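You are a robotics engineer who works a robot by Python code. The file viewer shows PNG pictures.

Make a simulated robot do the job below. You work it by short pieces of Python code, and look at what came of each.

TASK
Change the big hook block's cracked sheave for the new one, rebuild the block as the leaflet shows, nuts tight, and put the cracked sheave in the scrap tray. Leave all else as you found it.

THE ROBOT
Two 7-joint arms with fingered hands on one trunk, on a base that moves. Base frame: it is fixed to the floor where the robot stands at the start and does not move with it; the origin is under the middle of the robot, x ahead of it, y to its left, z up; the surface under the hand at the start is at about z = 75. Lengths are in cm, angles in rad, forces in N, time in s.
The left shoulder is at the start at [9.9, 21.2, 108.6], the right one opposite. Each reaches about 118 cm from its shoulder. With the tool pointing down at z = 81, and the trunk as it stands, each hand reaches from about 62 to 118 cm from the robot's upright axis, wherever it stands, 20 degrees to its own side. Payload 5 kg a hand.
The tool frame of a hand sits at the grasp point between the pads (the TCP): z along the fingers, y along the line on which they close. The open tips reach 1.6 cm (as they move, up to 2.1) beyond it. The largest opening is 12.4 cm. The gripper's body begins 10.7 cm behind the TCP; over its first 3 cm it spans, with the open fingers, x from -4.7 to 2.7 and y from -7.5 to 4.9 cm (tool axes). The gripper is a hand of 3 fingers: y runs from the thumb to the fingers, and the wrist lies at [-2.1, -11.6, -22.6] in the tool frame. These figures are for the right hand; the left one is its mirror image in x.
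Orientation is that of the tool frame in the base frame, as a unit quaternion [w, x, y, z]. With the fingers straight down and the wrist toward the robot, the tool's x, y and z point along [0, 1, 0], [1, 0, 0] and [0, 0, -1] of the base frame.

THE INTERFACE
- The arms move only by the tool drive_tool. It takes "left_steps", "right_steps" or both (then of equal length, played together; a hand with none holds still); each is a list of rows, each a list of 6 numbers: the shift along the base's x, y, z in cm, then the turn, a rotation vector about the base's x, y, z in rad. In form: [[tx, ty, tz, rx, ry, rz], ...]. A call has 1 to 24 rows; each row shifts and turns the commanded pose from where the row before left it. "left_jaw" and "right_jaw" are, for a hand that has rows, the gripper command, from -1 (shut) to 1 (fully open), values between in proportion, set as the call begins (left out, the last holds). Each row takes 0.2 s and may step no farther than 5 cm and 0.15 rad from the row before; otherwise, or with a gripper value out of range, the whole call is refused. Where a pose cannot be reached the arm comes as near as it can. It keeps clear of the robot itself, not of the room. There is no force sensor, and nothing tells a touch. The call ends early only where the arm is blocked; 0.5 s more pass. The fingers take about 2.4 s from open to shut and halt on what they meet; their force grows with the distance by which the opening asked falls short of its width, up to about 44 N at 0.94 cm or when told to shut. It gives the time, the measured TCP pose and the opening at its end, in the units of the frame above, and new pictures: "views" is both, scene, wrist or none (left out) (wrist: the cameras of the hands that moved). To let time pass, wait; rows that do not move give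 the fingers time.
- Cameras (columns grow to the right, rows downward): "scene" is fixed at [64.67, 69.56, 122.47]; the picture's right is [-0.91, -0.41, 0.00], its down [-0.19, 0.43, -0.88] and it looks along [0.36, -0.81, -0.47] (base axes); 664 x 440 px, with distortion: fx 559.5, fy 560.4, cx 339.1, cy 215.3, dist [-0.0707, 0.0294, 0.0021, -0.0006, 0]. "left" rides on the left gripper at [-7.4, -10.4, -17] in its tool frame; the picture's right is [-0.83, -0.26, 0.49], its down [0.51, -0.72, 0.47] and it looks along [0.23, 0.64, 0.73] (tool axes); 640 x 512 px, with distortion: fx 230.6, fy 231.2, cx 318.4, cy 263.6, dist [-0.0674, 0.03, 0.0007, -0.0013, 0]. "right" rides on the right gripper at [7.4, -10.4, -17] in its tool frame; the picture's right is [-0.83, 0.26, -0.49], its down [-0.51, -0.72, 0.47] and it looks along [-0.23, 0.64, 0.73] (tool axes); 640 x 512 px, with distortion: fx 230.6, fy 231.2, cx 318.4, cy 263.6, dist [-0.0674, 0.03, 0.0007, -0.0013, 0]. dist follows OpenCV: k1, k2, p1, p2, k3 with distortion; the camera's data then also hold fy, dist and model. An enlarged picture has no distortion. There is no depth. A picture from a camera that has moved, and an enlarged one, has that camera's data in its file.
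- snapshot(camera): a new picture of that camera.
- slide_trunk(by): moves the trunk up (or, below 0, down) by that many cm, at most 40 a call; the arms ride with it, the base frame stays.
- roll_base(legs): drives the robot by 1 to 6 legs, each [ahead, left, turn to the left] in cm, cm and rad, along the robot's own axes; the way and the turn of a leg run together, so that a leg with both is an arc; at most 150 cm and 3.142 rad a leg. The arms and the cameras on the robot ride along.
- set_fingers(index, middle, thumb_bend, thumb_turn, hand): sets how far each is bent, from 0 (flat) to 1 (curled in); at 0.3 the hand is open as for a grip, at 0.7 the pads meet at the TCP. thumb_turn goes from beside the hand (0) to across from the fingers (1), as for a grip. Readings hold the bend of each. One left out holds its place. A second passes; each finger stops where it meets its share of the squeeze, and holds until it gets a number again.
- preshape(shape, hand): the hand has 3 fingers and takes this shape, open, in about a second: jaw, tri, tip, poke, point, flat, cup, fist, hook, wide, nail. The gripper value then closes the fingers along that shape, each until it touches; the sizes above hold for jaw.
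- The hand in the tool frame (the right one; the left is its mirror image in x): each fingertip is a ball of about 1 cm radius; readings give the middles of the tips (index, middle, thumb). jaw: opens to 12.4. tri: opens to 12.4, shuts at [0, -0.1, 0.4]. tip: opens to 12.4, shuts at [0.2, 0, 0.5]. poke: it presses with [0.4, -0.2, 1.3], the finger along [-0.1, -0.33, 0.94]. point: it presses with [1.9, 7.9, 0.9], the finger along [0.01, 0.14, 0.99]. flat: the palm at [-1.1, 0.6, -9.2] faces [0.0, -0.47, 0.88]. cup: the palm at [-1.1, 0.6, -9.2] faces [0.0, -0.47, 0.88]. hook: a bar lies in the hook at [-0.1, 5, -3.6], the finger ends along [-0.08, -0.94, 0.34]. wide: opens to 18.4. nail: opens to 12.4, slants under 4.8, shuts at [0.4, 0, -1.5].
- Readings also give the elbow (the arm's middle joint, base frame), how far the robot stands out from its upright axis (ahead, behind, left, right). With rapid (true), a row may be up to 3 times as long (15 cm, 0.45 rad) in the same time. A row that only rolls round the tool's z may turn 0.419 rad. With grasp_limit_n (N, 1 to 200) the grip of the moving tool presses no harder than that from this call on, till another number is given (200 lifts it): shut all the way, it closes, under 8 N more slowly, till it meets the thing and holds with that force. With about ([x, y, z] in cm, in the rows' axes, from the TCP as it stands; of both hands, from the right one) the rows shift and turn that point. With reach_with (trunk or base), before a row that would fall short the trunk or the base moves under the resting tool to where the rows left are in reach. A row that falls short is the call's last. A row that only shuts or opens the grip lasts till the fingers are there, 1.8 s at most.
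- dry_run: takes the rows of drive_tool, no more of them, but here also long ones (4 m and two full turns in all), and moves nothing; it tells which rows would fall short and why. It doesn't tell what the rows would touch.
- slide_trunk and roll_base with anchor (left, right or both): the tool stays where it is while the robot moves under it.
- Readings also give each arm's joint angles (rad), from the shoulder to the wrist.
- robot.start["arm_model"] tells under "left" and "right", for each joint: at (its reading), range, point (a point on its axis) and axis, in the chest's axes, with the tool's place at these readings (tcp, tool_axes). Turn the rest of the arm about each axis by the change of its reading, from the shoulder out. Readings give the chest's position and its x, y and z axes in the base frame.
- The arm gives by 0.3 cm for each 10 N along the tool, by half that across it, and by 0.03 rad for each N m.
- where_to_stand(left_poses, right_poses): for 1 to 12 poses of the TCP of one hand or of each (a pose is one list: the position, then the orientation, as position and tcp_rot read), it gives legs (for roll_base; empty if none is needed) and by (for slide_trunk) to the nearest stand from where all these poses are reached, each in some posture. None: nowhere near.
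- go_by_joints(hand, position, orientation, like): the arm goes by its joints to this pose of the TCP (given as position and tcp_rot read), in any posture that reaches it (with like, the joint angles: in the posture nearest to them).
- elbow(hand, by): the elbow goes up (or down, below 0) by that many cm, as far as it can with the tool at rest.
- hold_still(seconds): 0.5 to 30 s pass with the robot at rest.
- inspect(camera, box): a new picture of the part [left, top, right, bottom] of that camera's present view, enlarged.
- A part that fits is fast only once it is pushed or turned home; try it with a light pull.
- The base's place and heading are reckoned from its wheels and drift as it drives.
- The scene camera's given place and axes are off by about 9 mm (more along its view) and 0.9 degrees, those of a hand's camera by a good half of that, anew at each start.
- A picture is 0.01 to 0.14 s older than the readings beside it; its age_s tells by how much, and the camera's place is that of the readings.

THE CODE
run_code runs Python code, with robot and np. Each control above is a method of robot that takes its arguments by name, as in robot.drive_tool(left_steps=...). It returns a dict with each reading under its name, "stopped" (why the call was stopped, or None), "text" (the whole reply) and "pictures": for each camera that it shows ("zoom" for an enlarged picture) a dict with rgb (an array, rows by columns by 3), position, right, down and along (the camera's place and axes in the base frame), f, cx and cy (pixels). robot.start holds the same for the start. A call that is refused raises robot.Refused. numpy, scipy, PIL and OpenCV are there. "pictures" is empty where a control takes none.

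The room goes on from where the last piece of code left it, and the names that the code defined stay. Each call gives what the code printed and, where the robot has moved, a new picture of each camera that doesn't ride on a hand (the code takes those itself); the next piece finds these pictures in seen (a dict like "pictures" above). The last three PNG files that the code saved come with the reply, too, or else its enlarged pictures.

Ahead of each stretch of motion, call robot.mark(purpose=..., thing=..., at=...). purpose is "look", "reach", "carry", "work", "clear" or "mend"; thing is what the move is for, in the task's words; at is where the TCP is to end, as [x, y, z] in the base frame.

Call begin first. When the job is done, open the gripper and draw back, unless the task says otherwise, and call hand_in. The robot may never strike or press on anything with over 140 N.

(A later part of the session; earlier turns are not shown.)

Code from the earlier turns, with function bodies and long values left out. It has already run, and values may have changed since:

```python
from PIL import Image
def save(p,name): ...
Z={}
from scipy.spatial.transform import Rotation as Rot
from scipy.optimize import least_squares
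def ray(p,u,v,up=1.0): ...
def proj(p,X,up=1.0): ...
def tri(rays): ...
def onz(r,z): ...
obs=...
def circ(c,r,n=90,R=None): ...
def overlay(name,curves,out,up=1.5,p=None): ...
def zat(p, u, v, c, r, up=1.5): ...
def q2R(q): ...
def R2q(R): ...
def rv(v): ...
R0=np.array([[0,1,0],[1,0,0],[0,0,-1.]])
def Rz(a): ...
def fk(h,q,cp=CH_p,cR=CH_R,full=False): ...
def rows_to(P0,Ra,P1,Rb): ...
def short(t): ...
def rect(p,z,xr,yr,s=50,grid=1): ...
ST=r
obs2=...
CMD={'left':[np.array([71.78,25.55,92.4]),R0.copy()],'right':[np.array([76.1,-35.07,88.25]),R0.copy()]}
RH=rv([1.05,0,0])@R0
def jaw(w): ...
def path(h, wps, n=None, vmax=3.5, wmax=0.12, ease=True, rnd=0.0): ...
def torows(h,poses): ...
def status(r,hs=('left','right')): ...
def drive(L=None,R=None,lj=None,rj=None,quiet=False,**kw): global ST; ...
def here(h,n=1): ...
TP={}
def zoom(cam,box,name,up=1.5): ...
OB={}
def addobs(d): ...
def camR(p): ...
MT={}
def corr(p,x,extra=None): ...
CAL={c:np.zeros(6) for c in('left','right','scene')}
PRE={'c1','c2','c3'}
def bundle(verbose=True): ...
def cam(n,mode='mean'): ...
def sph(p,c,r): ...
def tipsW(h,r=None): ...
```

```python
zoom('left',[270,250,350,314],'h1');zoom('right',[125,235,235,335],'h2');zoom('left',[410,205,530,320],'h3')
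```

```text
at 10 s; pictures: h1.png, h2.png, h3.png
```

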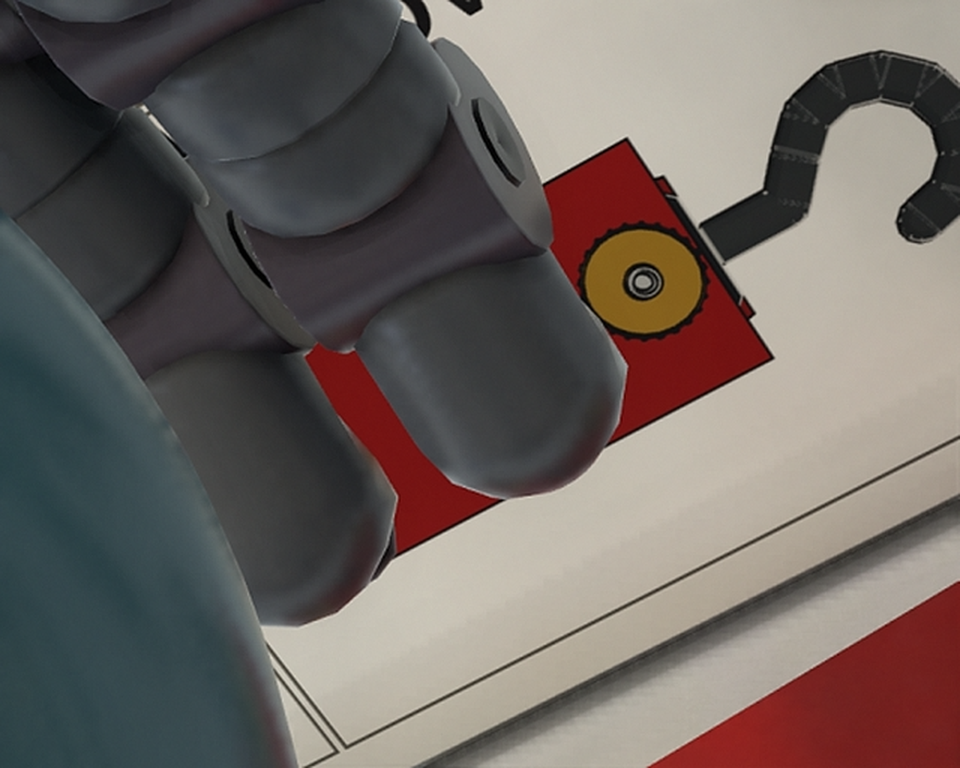

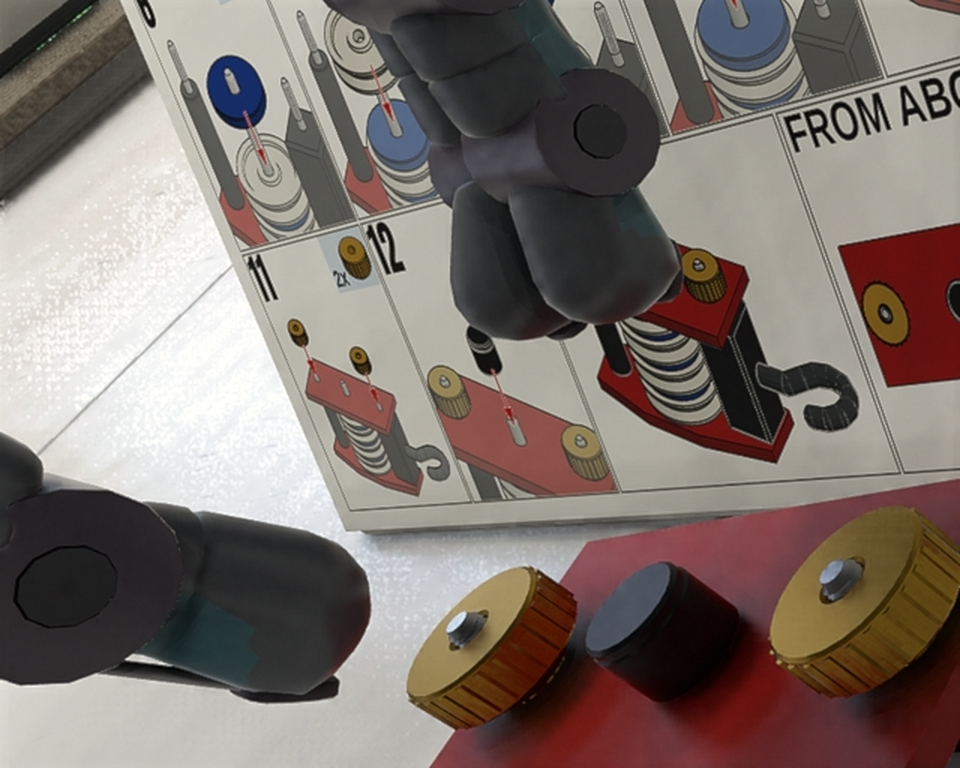

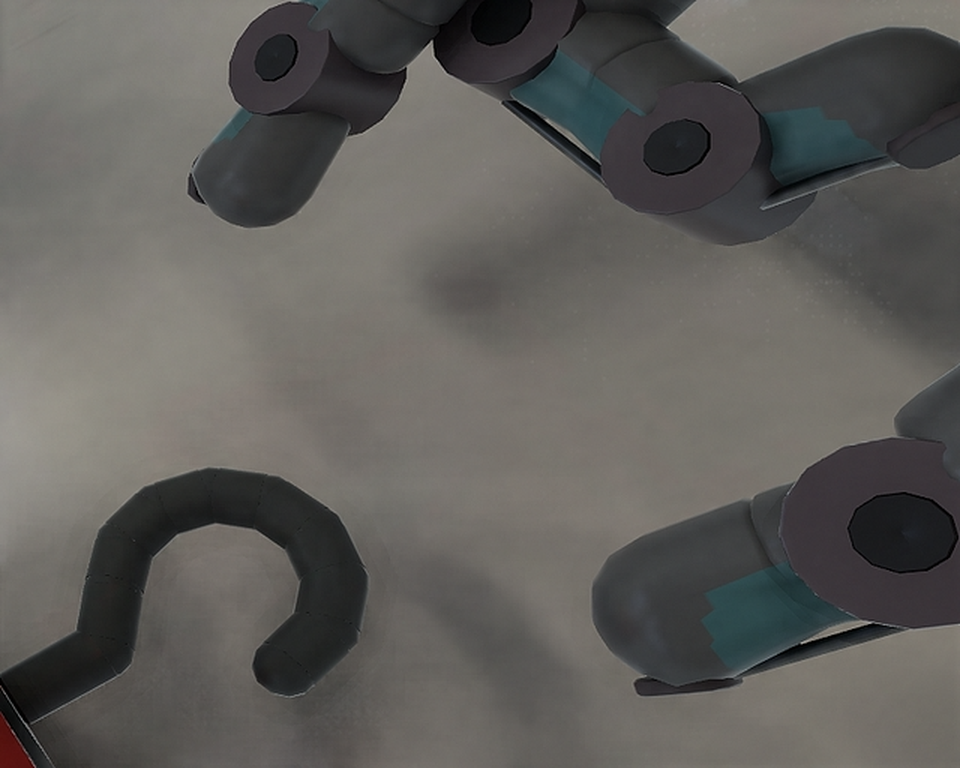

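```python
TIP0={h:np.array(ST[h+'_fingertips']) for h in('left','right')}
POSE0={h:(np.array(ST[h+'_position']),q2R(ST[h+'_tcp_rot'])) for h in('left','right')}
SIL=[('h1','left',0,[(627,367),(618,420),(590,468),(550,491),(510,497),(450,478),(420,447)]),
('h1','left',1,[(397,497),(388,548),(365,587),(335,614),(300,625)]),
('h2','left',0,[(681,258),(670,288),(640,312),(600,324),(565,315),(540,290)]),
('h2','left',1,[(451,270),(458,310),(485,333),(520,339),(555,332)]),
('h2','left',2,[(335,543),(362,570),(371,605),(358,650),(330,678),(298,694)]),
('h3','right',0,[(193,170),(205,203),(228,222),(255,227),(290,217),(308,197)]),
('h3','right',2,[(612,555),(593,590),(594,625),(615,657),(650,677),(685,684)]),
('g3','left',1,[(340,285),(338,310),(322,333),(300,342),(270,337),(252,318)]),
('g3','left',0,[(392,245),(385,275),(365,289),(345,293)]),
('g3','left',2,[(559,300),(560,330),(575,352),(600,363)]),
('g3','right',0,[(555,255),(548,285),(525,298),(505,298),(485,280)]),
('g2','right',2,[(803,580),(803,620),(815,545),(840,520)])]
def bundle2():
    names=[k for k in OB if len(OB[k])>1]; pics=sorted({n for k in names for n in OB[k]}|{s[0] for s in SIL})
    grp={n:(Z[n]['cam'],tuple(np.round(Z[n]['position'],1))) for n in pics if Z[n]['cam']!='scene'}
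    gs=sorted(set(grp.values())); hg={'left':grp['g1'],'right':grp['g2']}
    X0=np.array([tri([ray(Z[n],*uv,1.5) for n,uv in OB[k].items()])[0] for k in names]); cs=['left','right','scene']
    o=25
    def unpack(x): return dict(zip(cs,x[:18].reshape(3,6))),x[18:21],x[21:25],dict(zip(gs,x[o:o+6*len(gs)].reshape(-1,6))),x[o+6*len(gs):].reshape(-1,3)
    def res(x,det=False):
        C,b,T,E,X=unpack(x); out=[];cams={}
        for n in pics:
            p=Z[n]; e=None
            if p['cam']!='scene':
                e=E[grp[n]].copy()
                if n in PRE: e[:2]+=b[:2]+b[2]*np.array([-p['position'][1],p['position'][0]]); e[5]+=b[2]
            cams[n]=corr(p,C[p['cam']],e)
        for k,Xk in zip(names,X):
            for n,uv in OB[k].items(): out+=list((proj(cams[n],Xk,1.5)[0]-uv)/1.2)
        for n,h,i,pts in SIL:
            t=TIP0[h][i].copy(); fd=np.array([0,0.6 if i==2 else -0.6,0.8]); t=t+fd*T[2+(i==2)]
            c=POSE0[h][0]+POSE0[h][1]@t; e=E[hg[h]]; cp=Z['g1' if h=='left' else 'g2']['position']; c=cp+e[:3]+rv(e[3:])@(c-cp)
            d=[np.linalg.norm(np.cross(c-oo,dd))-(1+T[int(i==2)]) for oo,dd in [ray(cams[n],*uv,1.5) for uv in pts]]
            out+=list(np.array(d)/0.08)
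            if det: print(n,h,i,np.array(d))
        for c in cs:
            sp,sr=(0.55,0.009) if c=='scene' else (0.3,0.005)
            out+=list(C[c][:3]/sp)+list(C[c][3:]/sr)
        out+=list(b/[0.3,0.3,0.004])+list(T/[0.1,0.1,0.2,0.2])
        for g in gs: out+=list(E[g][:3]/0.09)+list(E[g][3:]/0.0015)
        return np.array(out)
    sol=least_squares(res,np.concatenate([np.zeros(o+6*len(gs)),X0.ravel()]),loss='soft_l1',f_scale=2); C,b,T,E,X=unpack(sol.x); res(sol.x,True)
    sd=np.sqrt(np.diag(np.linalg.inv(sol.jac.T@sol.jac)))
    for i,c in enumerate(cs): CAL[c]=C[c]; print(c,C[c][:3],np.round(C[c][3:]*1000,1),'sd',sd[6*i:6*i+3])
    print('base',b,'tips',T,'cost',sol.cost,[ (h,E[g][:3]) for h,g in hg.items()])
    W=dict(zip(names,X))
    for i,k in enumerate(names): print(k,W[k],sd[o+6*len(gs)+3*i:][:3])
    return W
W=bundle2()
a=rect(cam('h3'),78.2,(92,100),(-14,-4));b=rect(cam('g2'),78.2,(92,100),(-14,-4))
Image.fromarray(np.hstack([a,b])).save('o1.png')
```

```text
h1 left 0 [-0.02 -0.07 -0.05 -0.05 -0.05 -0.04 -0.03]
h1 left 1 [0.03 0.02 0.03 0.05 0.04]
h2 left 0 [ 0.11  0.04 -0.05 -0.04 -0.05 -0.06]
h2 left 1 [0.02 0.05 0.05 0.02 0.02]
h2 left 2 [ 0.01 -0.03 -0.06 -0.03 -0.01  0.01]
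h3 right 0 [ 0.02 -0.04 -0.02 -0.01  0.01 -0.02]
h3 right 2 [ 0.02  0.01  0.03  0.04  0.   -0.03]
g3 left 1 [ 0.03  0.05  0.08  0.07  0.04 -0.02]
g3 left 0 [-0.06 -0.04 -0.07 -0.05]
g3 left 2 [ 0.01  0.02  0.01 -0.02]
g3 right 0 [ 0.01  0.07  0.03  0.02 -0.07]
g2 right 2 [0.01 0.04 0.02 0.  ]
left [ 0.13  0.14 -0.24] [ 2.3  5.4 -5.2] sd [0.06 0.06 0.07]
right [-0.01 -0.1  -0.06] [ 0.2  0.8 -1.6] sd [0.07 0.07 0.09]
scene [ 0.44  0.03 -0.35] [ 3.  -2.7  1.8] sd [0.23 0.24 0.23]
base [0.02 0.03 0.  ] tips [-0.02  0.06 -0.09 -0.04] cost 39.53961539141264 [('left', array([ 0.09, -0.06, -0.06])), ('right', array([-0.02, -0.02, -0.02]))]
studA [94.99  4.6  83.29] [0.07 0.06 0.07]
studB [95.45 -5.01 83.3 ] [0.07 0.06 0.06]
cap [95.2   0.01 83.11] [0.07 0.06 0.07]
tAn [92.05  5.85 81.65] [0.07 0.06 0.07]
tAf [97.82  6.13 81.65] [0.08 0.07 0.07]
tBn [92.62 -6.55 81.69] [0.06 0.06 0.06]
tBf [98.41 -6.26 81.65] [0.07 0.06 0.07]
bAn_t [93.35  5.9  75.52] [0.08 0.07 0.08]
bAf_t [96.57  6.11 75.52] [0.09 0.08 0.09]
newsh [72.67 21.27 75.91] [0.1  0.09 0.13]
LF [103.09  -4.73  76.03] [0.08 0.07 0.08]
LN [105.17   0.23  79.38] [0.08 0.07 0.08]
LN2 [105.42   5.84  79.38] [0.09 0.07 0.08]
at 10 s; pictures: o1.png
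```

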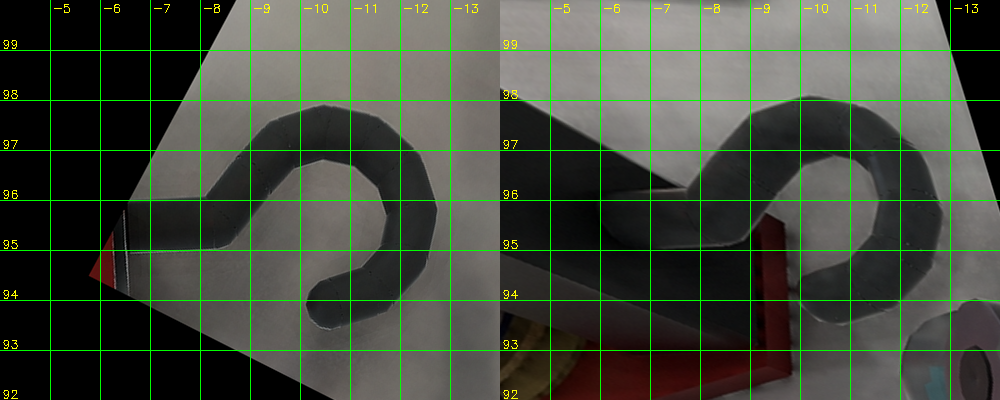

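```python
robot.mark(purpose='reach',thing='hook of the block and its cap',at=[95.0,-0.42,83.27])
PH=np.array([95.75,-11.0,78.3])
pr=path('right',[(PH,RH)],n=5); pl_=path('left',[([95.0,-0.42,83.27],R0)],n=5)
r=drive(pl_,pr,lj=3.0,rj=6.5)
robot.mark(purpose='work',thing='hold the block by its hook',at=list(PH))
r=drive(None,here('right'),rj=0,grasp_limit_n=15)
zoom('left',[290,215,500,383],'g1');zoom('right',[150,245,340,397],'g2');zoom('scene',[285,180,405,260],'g3')
```

```text
left t 12.1 P [95.03 -0.51 83.29] dP [ 0.03 -0.09  0.02] dR [-3. -6.  0.] w 2.95 tips [[-0.87, 2.53, 0.44], [1.61, 2.44, 0.48], [-0.04, -2.59, 0.41]]
right t 12.1 P [ 95.82 -10.99  78.32] dP [0.07 0.01 0.02] dR [ 1. -1. -2.] w 6.34 tips [[-0.03, 4.2, 0.43], [-1.31, -0.42, -5.63], [0.0, -4.33, 0.29]]
right t 14.0 P [ 95.82 -10.99  78.3 ] dP [0.07 0.01 0.  ] dR [-1.  1. -2.] w 3.51 tips [[0.18, 2.47, 0.5], [-1.28, -0.24, -6.13], [0.09, -3.2, 0.46]]
at 14 s; pictures: scene, g1.png, g2.png, g3.png
```

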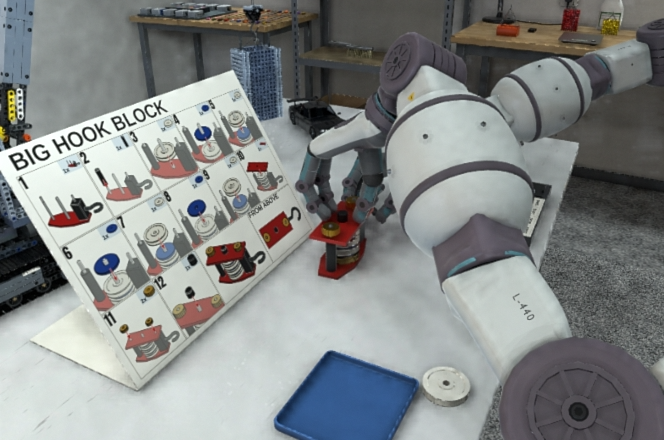

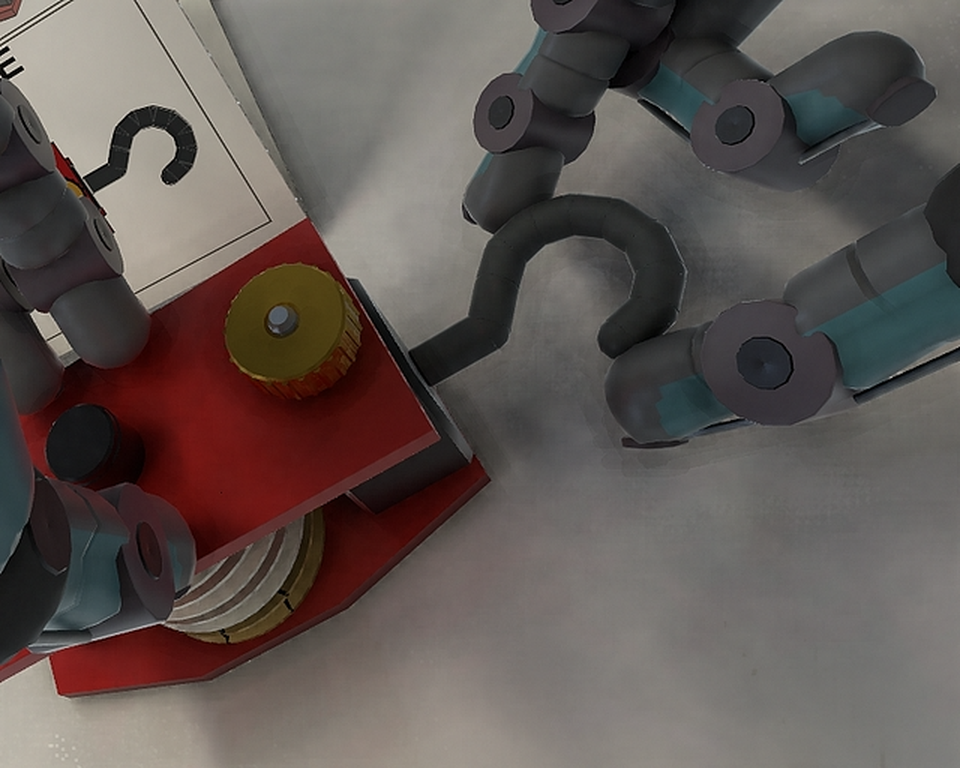

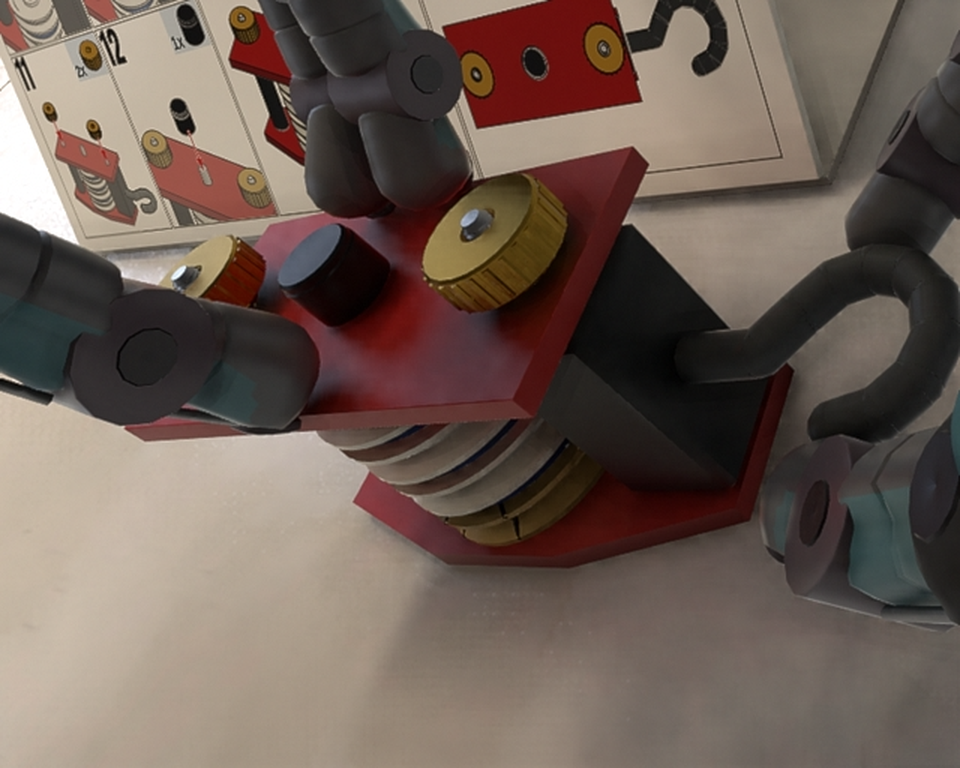

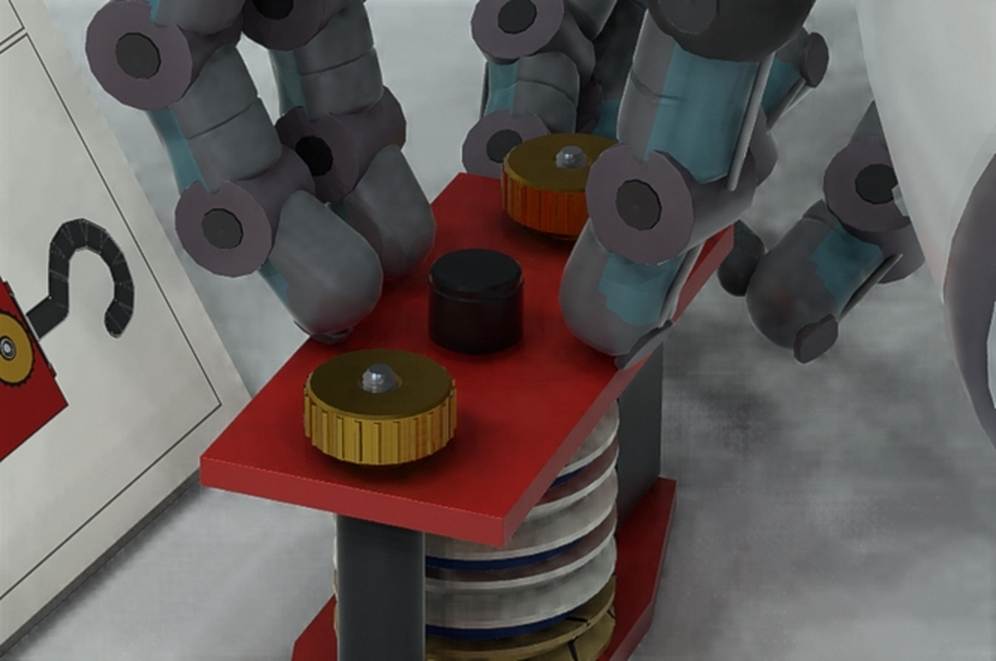

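```python
def chk(d):
    for k,v in d.items():
        for n,uv in v.items():
            print(k,n,'at same z ->',onz(ray(cam(n),*uv,1.5),W[k][2])-W[k])
        if len(v)>1:
            X,e=tri([ray(cam(n),*uv,1.5) for n,uv in v.items()]); print('   ',k,X,X-W[k],np.round(e,2))
chk({'studA':{'g2':(181,275),'g3':(379,370)},'studB':{'g1':(280,318),'g2':(470,220),'g3':(571,151)},'cap':{'g1':(81,443),'g2':(311,255),'g3':(476,270)},
'tAn':{'g3':(503,520),'g2':(124,428)},'tBn':{'g1':(434,427),'g2':(513,402)},'LF':{'g1':(272,220),'g2':(780,157),'g3':(220,405)}})
p=cam('g1'); overlay('g1',[sph(p,t,1.0) for t in np.vstack([tipsW('left'),tipsW('right')])],'o1.png',p=p)
```

```text
studA g2 at same z -> [-0.1  -0.44  0.  ]
studA g3 at same z -> [ 0.03 -0.04  0.  ]
    studA [95.03  4.47 83.21] [ 0.04 -0.14 -0.09] [0.04 0.04]
studB g1 at same z -> [-0.32  0.2   0.  ]
studB g2 at same z -> [-0.16 -0.24  0.  ]
studB g3 at same z -> [-0.07  0.    0.  ]
    studB [95.33 -4.92 83.21] [-0.11  0.09 -0.09] [0.19 0.14 0.12]
cap g1 at same z -> [-0.26  0.15  0.  ]
cap g2 at same z -> [-0.07 -0.28  0.  ]
cap g3 at same z -> [-0.04  0.01  0.  ]
    cap [95.13  0.08 83.04] [-0.07  0.07 -0.07] [0.18 0.15 0.09]
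tAn g3 at same z -> [-0.03  0.06  0.  ]
tAn g2 at same z -> [ 0.   -0.26  0.  ]
    tAn [92.08  5.78 81.57] [ 0.04 -0.08 -0.08] [0.01 0.01]
tBn g1 at same z -> [-0.24  0.22  0.  ]
tBn g2 at same z -> [-0.14 -0.2   0.  ]
    tBn [92.61 -6.31 81.34] [-0.01  0.24 -0.35] [0.07 0.07]
LF g1 at same z -> [-0.23  0.17  0.  ]
LF g2 at same z -> [-0.   -0.06  0.  ]
LF g3 at same z -> [ 0.   -0.02  0.  ]
    LF [103.04  -4.66  76.  ] [-0.05  0.06 -0.03] [0.17 0.12 0.08]
at 14 s; pictures: o1.png
```

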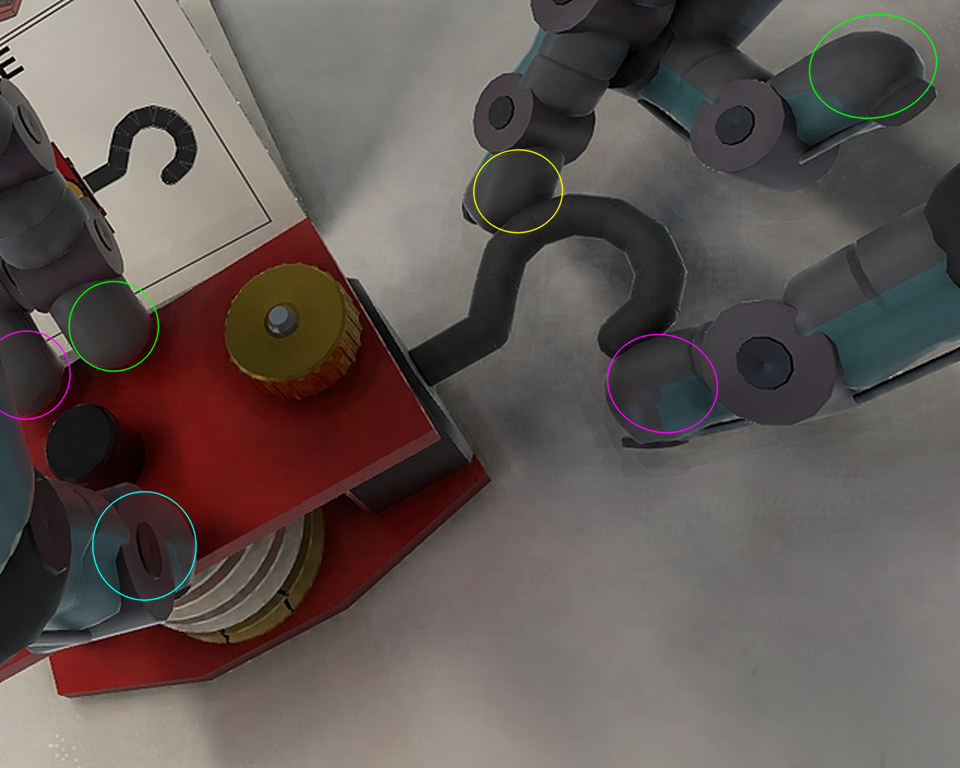

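```python
def cam(n,a=0.6):
    p=Z[n]; c=p['cam']
    if c!='scene' and n in TP:
        Pc,Rc,Pm,Rm=TP[n]; p=dict(p); p['position']=np.array(p['position'])+(1-a)*(Pc-Pm)
    return corr(p,CAL[c])
def cfit(t):
    t=np.array(t); A=2*(t[1:,:2]-t[0,:2]); b=(t[1:,:2]**2).sum(1)-(t[0,:2]**2).sum(); c=np.linalg.solve(A,b)
    return c,np.linalg.norm(t[0,:2]-c)
def cen(t,rho):
    t=np.array(t); s=least_squares(lambda c:np.linalg.norm(t[:,:2]-c,axis=1)-rho,[0.4,0.1]); return s.x
robot.mark(purpose='work',thing='pull the cap off the axle',at=[95.0,-0.42,83.9])
r=drive(here('left'),lj=0,grasp_limit_n=20); print(cfit(r['left_fingertips']))
P=CMD['left'][0]
r=drive(path('left',[(P+[0,0,0.6],R0)],n=3)); print(cfit(r['left_fingertips']))
zoom('right',[150,245,340,397],'g2');zoom('scene',[275,195,410,285],'g3')
```

```text
left t 14.7 P [94.99 -0.52 83.39] dP [-0.01 -0.1   0.12] dR [-4.  1.  0.] w 1.3 tips [[-0.75, 1.58, 0.47], [1.65, 1.71, 0.5], [-0.03, -2.34, 0.55]]
(array([ 0.55, -0.21]), np.float64(2.2102612313137056))
left t 15.9 P [94.99 -0.52 83.69] dP [-0.01 -0.1  -0.18] dR [ 0. -3.  0.] w 0.01 tips [[-0.78, -0.29, 0.24], [1.65, 1.18, 0.75], [-0.09, -0.92, 0.31]]
(array([0.47, 0.39]), np.float64(1.4216586934841673))
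at 16 s; pictures: scene, g2.png, g3.png
```

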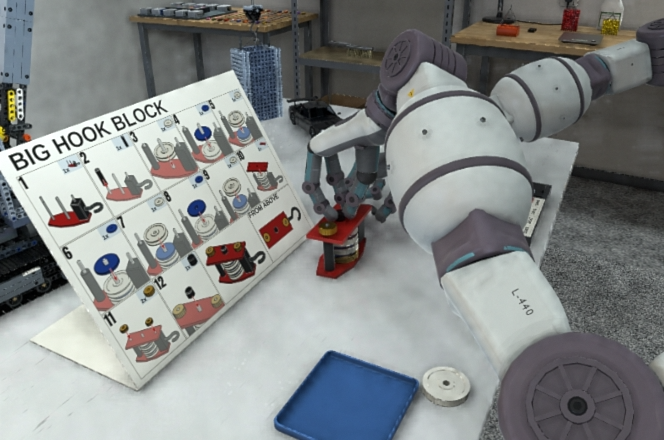

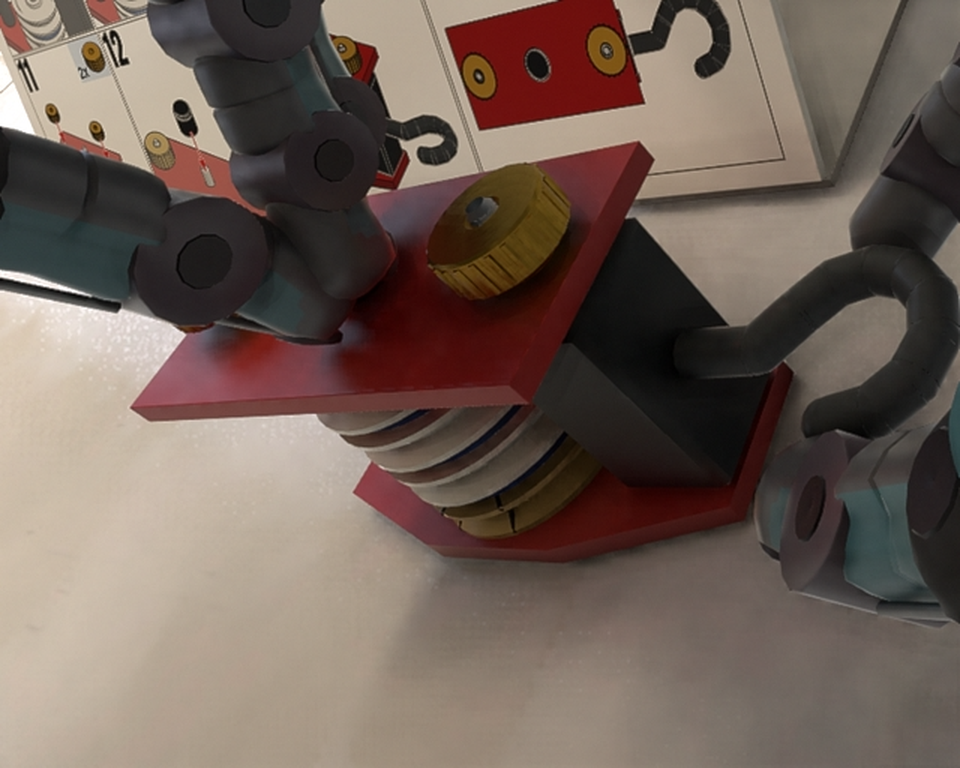

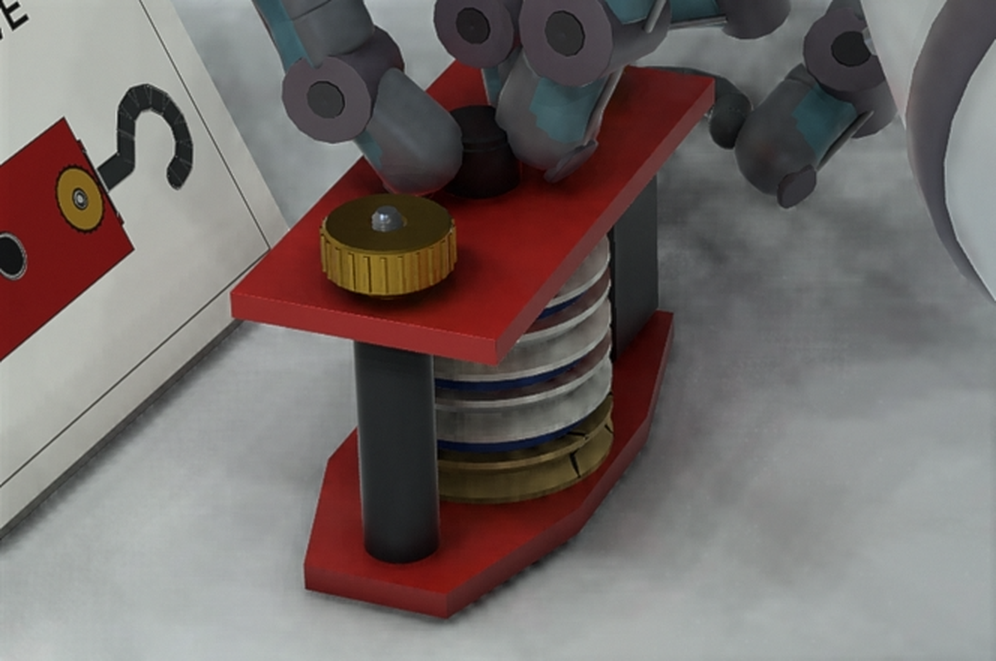

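```python
W0=dict(W); AX0=np.array([95.2,0.0,75.52])
W0['bAn_b']=W0['bAn_t']-[0,0,0.6]; W0['bAf_b']=W0['bAf_t']-[0,0,0.6]
W0['bBn_t']=onz(ray(cam('s1'),625,349,1.5),75.52)
def fitblock(d,planar=False):
    def res(x):
        t,R=(np.array([x[0],x[1],0]),Rz(x[2])) if planar else (x[:3],rv(x[3:]))
        o=[]
        for k,v in d.items():
            X=AX0+t+R@(W0[k]-AX0)
            for n,uv in v.items():
                oo,dd=ray(cam(n),*uv,1.5); o+=list(np.cross(X-oo,dd)*(1 if Z[n]['cam']=='scene' else 0.4))
        return o
    s=least_squares(res,np.zeros(3 if planar else 6)); print('block shift',np.round(s.x,3),'rms',np.sqrt(np.mean(s.fun**2))); return s.x
x=fitblock({'studA':{'g3':(386,212)},'tAn':{'g3':(495,340),'g2':(130,408)},'tAf':{'g3':(231,291)},'tBn':{'g3':(714,80),'g2':(510,388)},'bAn_t':{'g3':(448,594),'g2':(354,492)},'bAf_t':{'g3':(305,566)},'bBn_t':{'g3':(673,313)},'studB':{'g2':(478,208)},'tBf':{'g2':(639,141)}})
print(ST['right_fingertips'],ST['left_bend'])
zoom('left',[270,290,390,386],'g1');zoom('scene',[315,195,375,235],'g3')
```

```text
block shift [ 0.13 -0.03  0.    0.    0.04 -0.03] rms 0.02051272174940292
[[0.13, 2.45, 0.46], [-1.28, -0.21, -6.98], [0.08, -3.2, 0.3]] [0.72, 0.66, 0.7, 1.0]
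at 16 s; pictures: g1.png, g3.png
```

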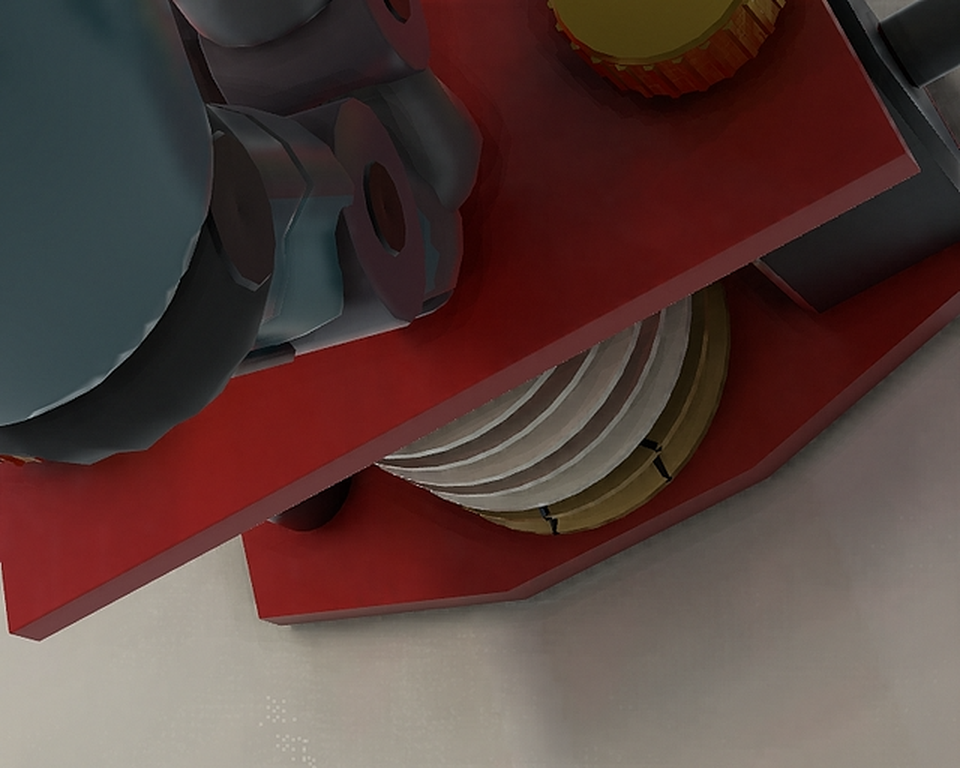

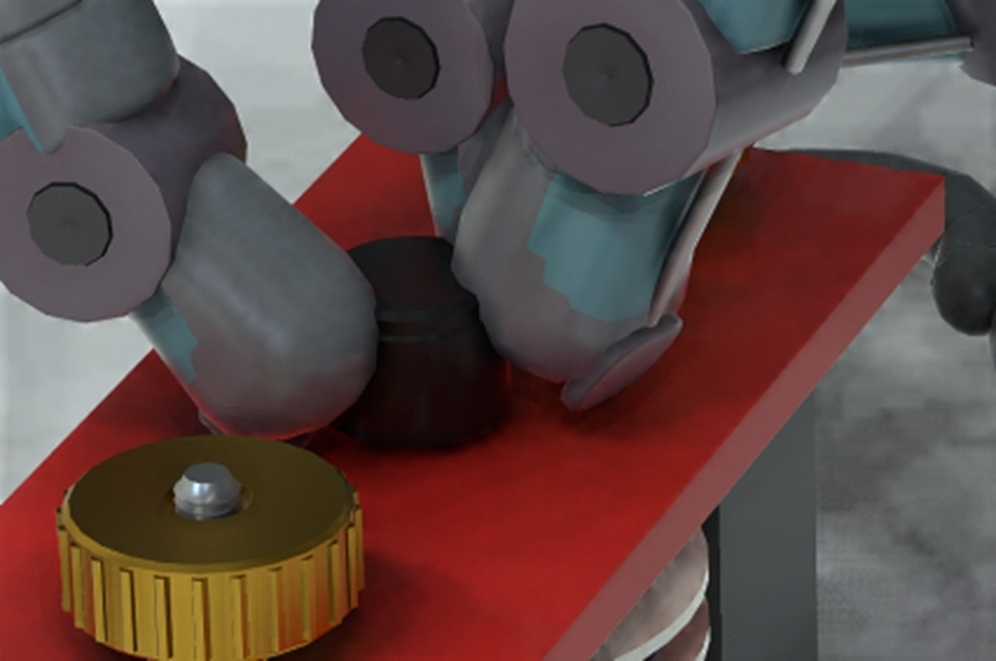

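```python
def tipsM(h,r=None):
    r=r or ST; return np.array(r[h+'_position'])+np.array(r[h+'_fingertips'])@q2R(r[h+'_tcp_rot']).T
p=cam('g3'); overlay('g3',[sph(p,t,1.0) for t in tipsM('left')],'o1.png',p=p); print(tipsM('left'))
zoom('right',[175,265,255,335],'g2'); p=cam('g2'); overlay('g2',[sph(p,t,1.0) for t in tipsM('left')],'o2.png',p=p)
r=robot.dry_run(left_steps=[[0,0,0,0,0,0]]); print(r['text']); print({k:r[k] for k in r if k.startswith('left')})
```

```text
[[94.7  -1.3  83.45]
 [96.17  1.13 82.94]
 [94.07 -0.61 83.38]]
every row is in reach
left fingertips at the last pose, as now bent (base frame): [[94.6, -1.2, 83.7], [96.3, 1.2, 83.2], [94.1, -0.5, 83.5]]
{'left fingertips at the last pose, as now bent (base frame)': [[94.6, -1.2, 83.7], [96.3, 1.2, 83.2], [94.1, -0.5, 83.5]]}
at 16 s; pictures: scene, o1.png, g2.png, o2.png
```

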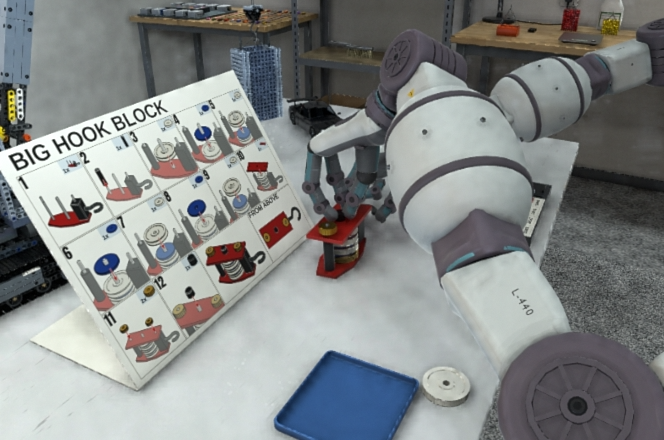

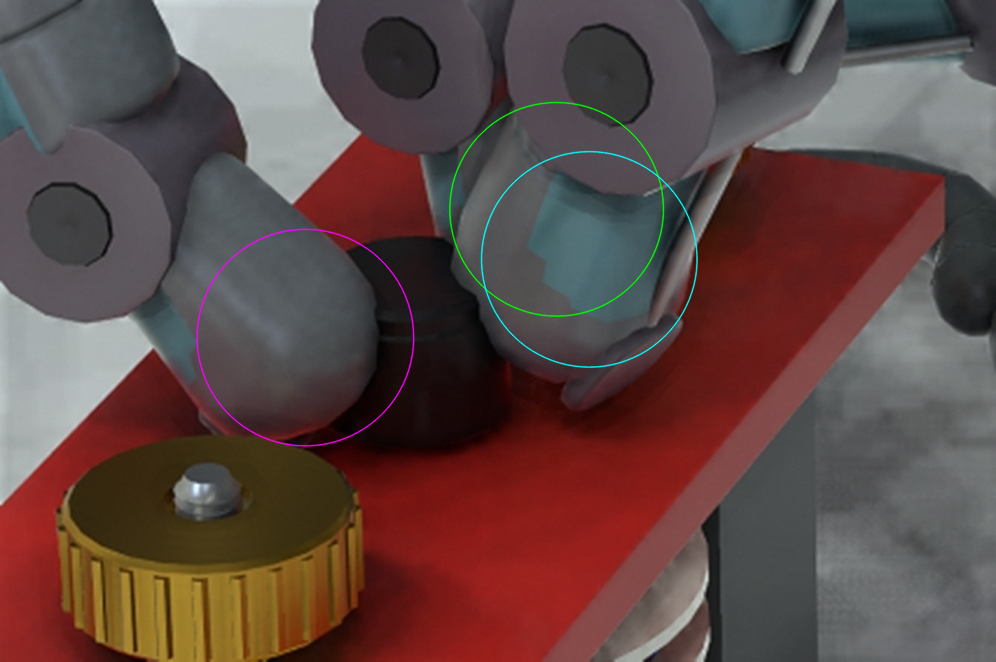

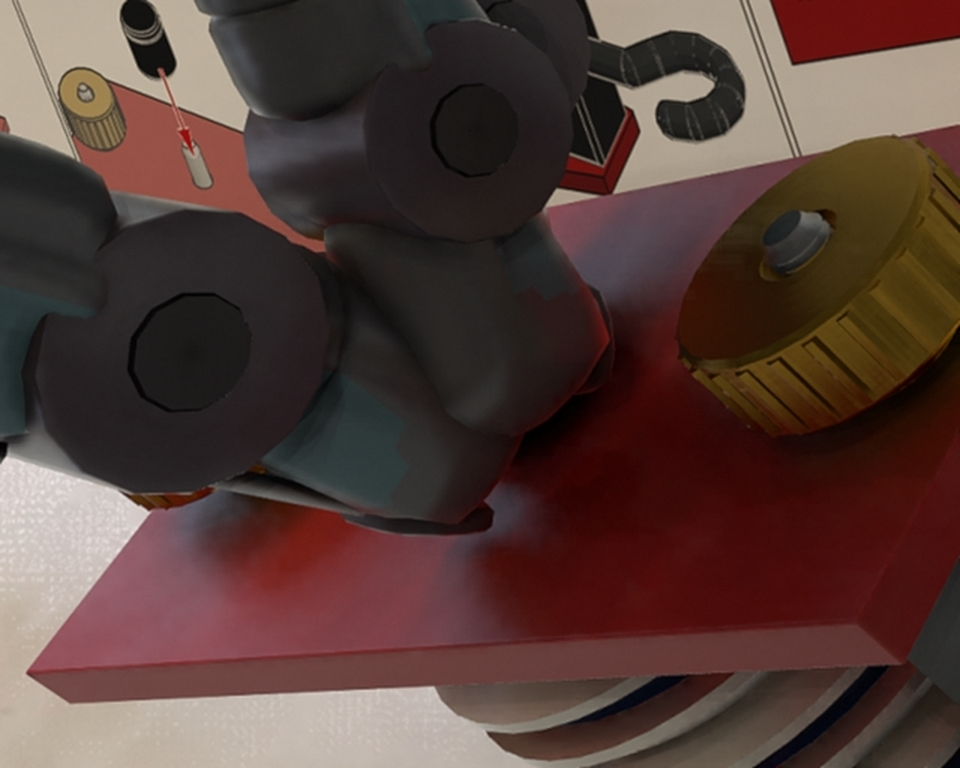

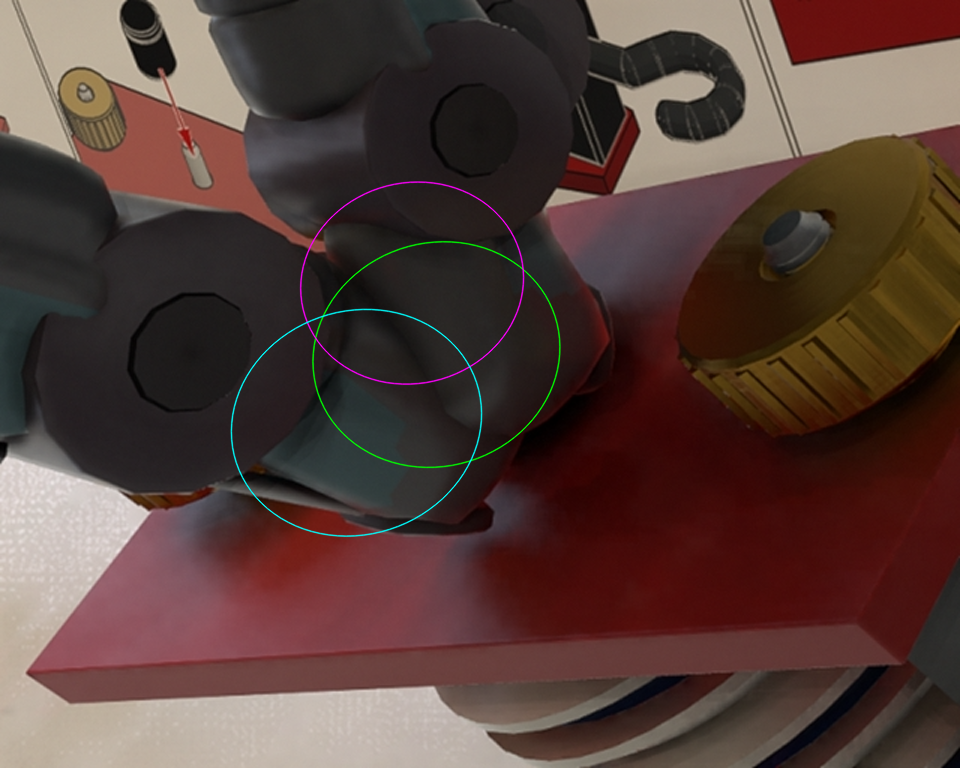

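```python
r=robot.snapshot(camera='left'); print(r['text']); print(r.keys()); p=r['pictures']['left']
R=camR(p)@MT['left'][1].T; print(p['position']-R@MT['left'][0],Rot.from_matrix(R@R0.T).as_rotvec()*1000)
```

```text
taken
dict_keys(['stopped', 'text', 'taken', 'pictures'])
[95.07 -0.37 83.53] [-0.44 -0.26  0.27]
at 16 s; pictures: none, as the robot has not moved
```

```python
r=robot.hold_still(seconds=0.5); ST=r; status(r); print(r['left_bend'],tipsM('left'))
zoom('scene',[315,195,375,235],'g3');p=cam('g3'); overlay('g3',[sph(p,t,1.0) for t in tipsM('left')],'o1.png',p=p)
```

```text
left t 16.5 P [94.99 -0.57 83.72] dP [-0.01 -0.15 -0.15] dR [-1. -4.  0.] w 0.01 tips [[-0.92, -0.4, 0.16], [1.7, 1.33, 0.71], [0.06, -1.05, 0.42]]
right t 16.5 P [ 95.71 -10.86  78.28] dP [-0.04  0.14 -0.02] dR [ 1. -1. -2.] w 3.44 tips [[0.13, 2.45, 0.46], [-1.27, -0.34, -7.16], [0.08, -3.2, 0.3]]
[0.73, 0.66, 0.7, 1.0] [[94.59 -1.49 83.56]
 [96.32  1.13 83.01]
 [93.94 -0.51 83.3 ]]
at 16 s; pictures: scene, g3.png, o1.png
```

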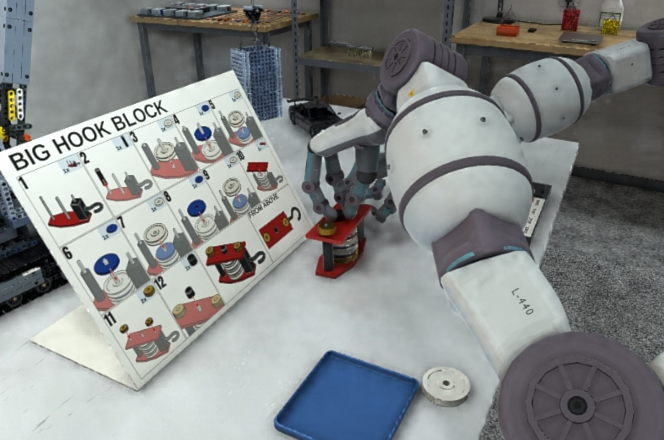

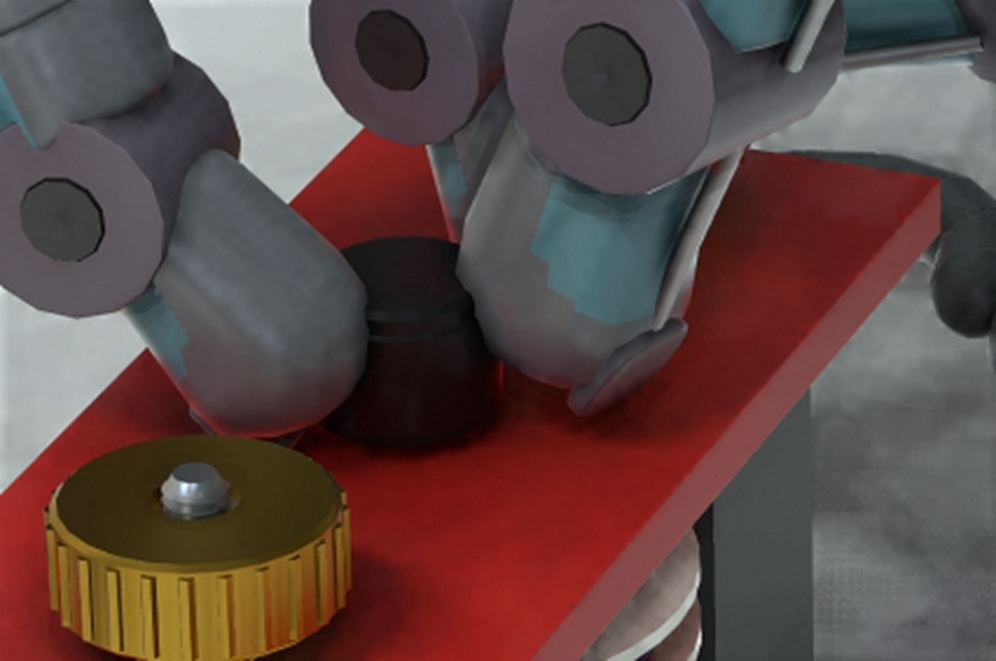

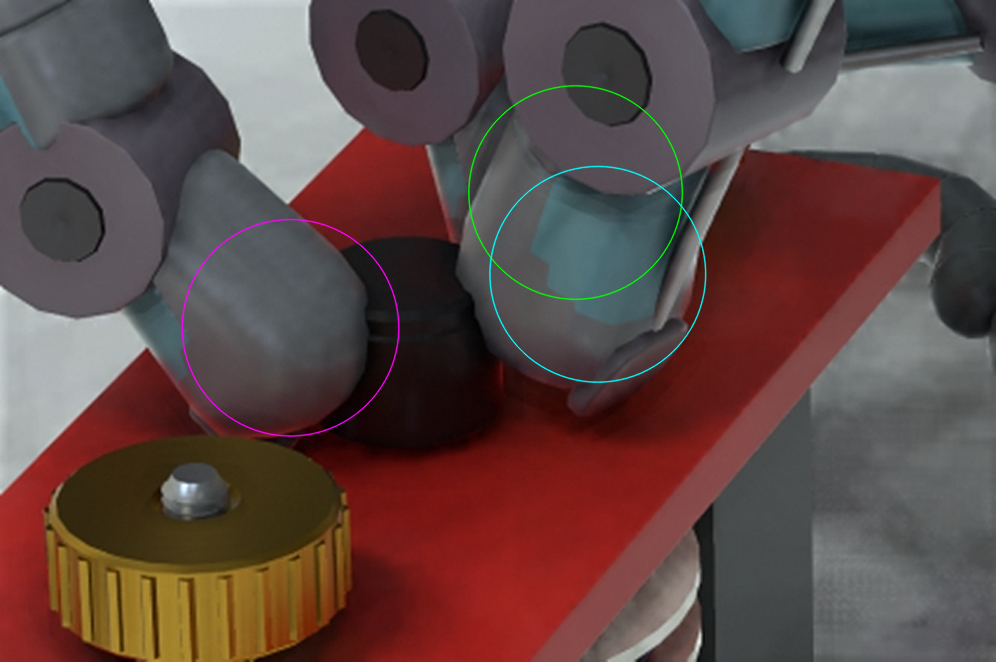

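```python
robot.mark(purpose='mend',thing='cap',at=[95.2,-0.1,85.2])
r=drive(here('left',2)+path('left',[([95.2,-0.1,85.2],R0)],n=3),lj=3.5)
r=robot.preshape(shape='tip',hand='left'); ST=r
r=drive(here('left'),lj=2.6)
zoom('right',[150,245,340,397],'g2');zoom('scene',[275,195,410,285],'g3');zoom('left',[270,255,440,391],'g1')
```

```text
left t 20.1 P [95.12 -0.12 85.1 ] dP [-0.08 -0.02 -0.1 ] dR [0. 0. 0.] w 3.37 tips [[-0.87, 2.71, 0.52], [1.62, 2.74, 0.52], [-0.02, -2.86, 0.42]]
left t 23.6 P [95.12 -0.13 85.1 ] dP [-0.08 -0.03 -0.1 ] dR [0. 0. 0.] w 2.69 tips [[-0.26, 2.17, 0.49], [1.28, -0.37, -5.74], [0.0, -2.13, 0.3]]
at 24 s; pictures: scene, g2.png, g3.png, g1.png
```

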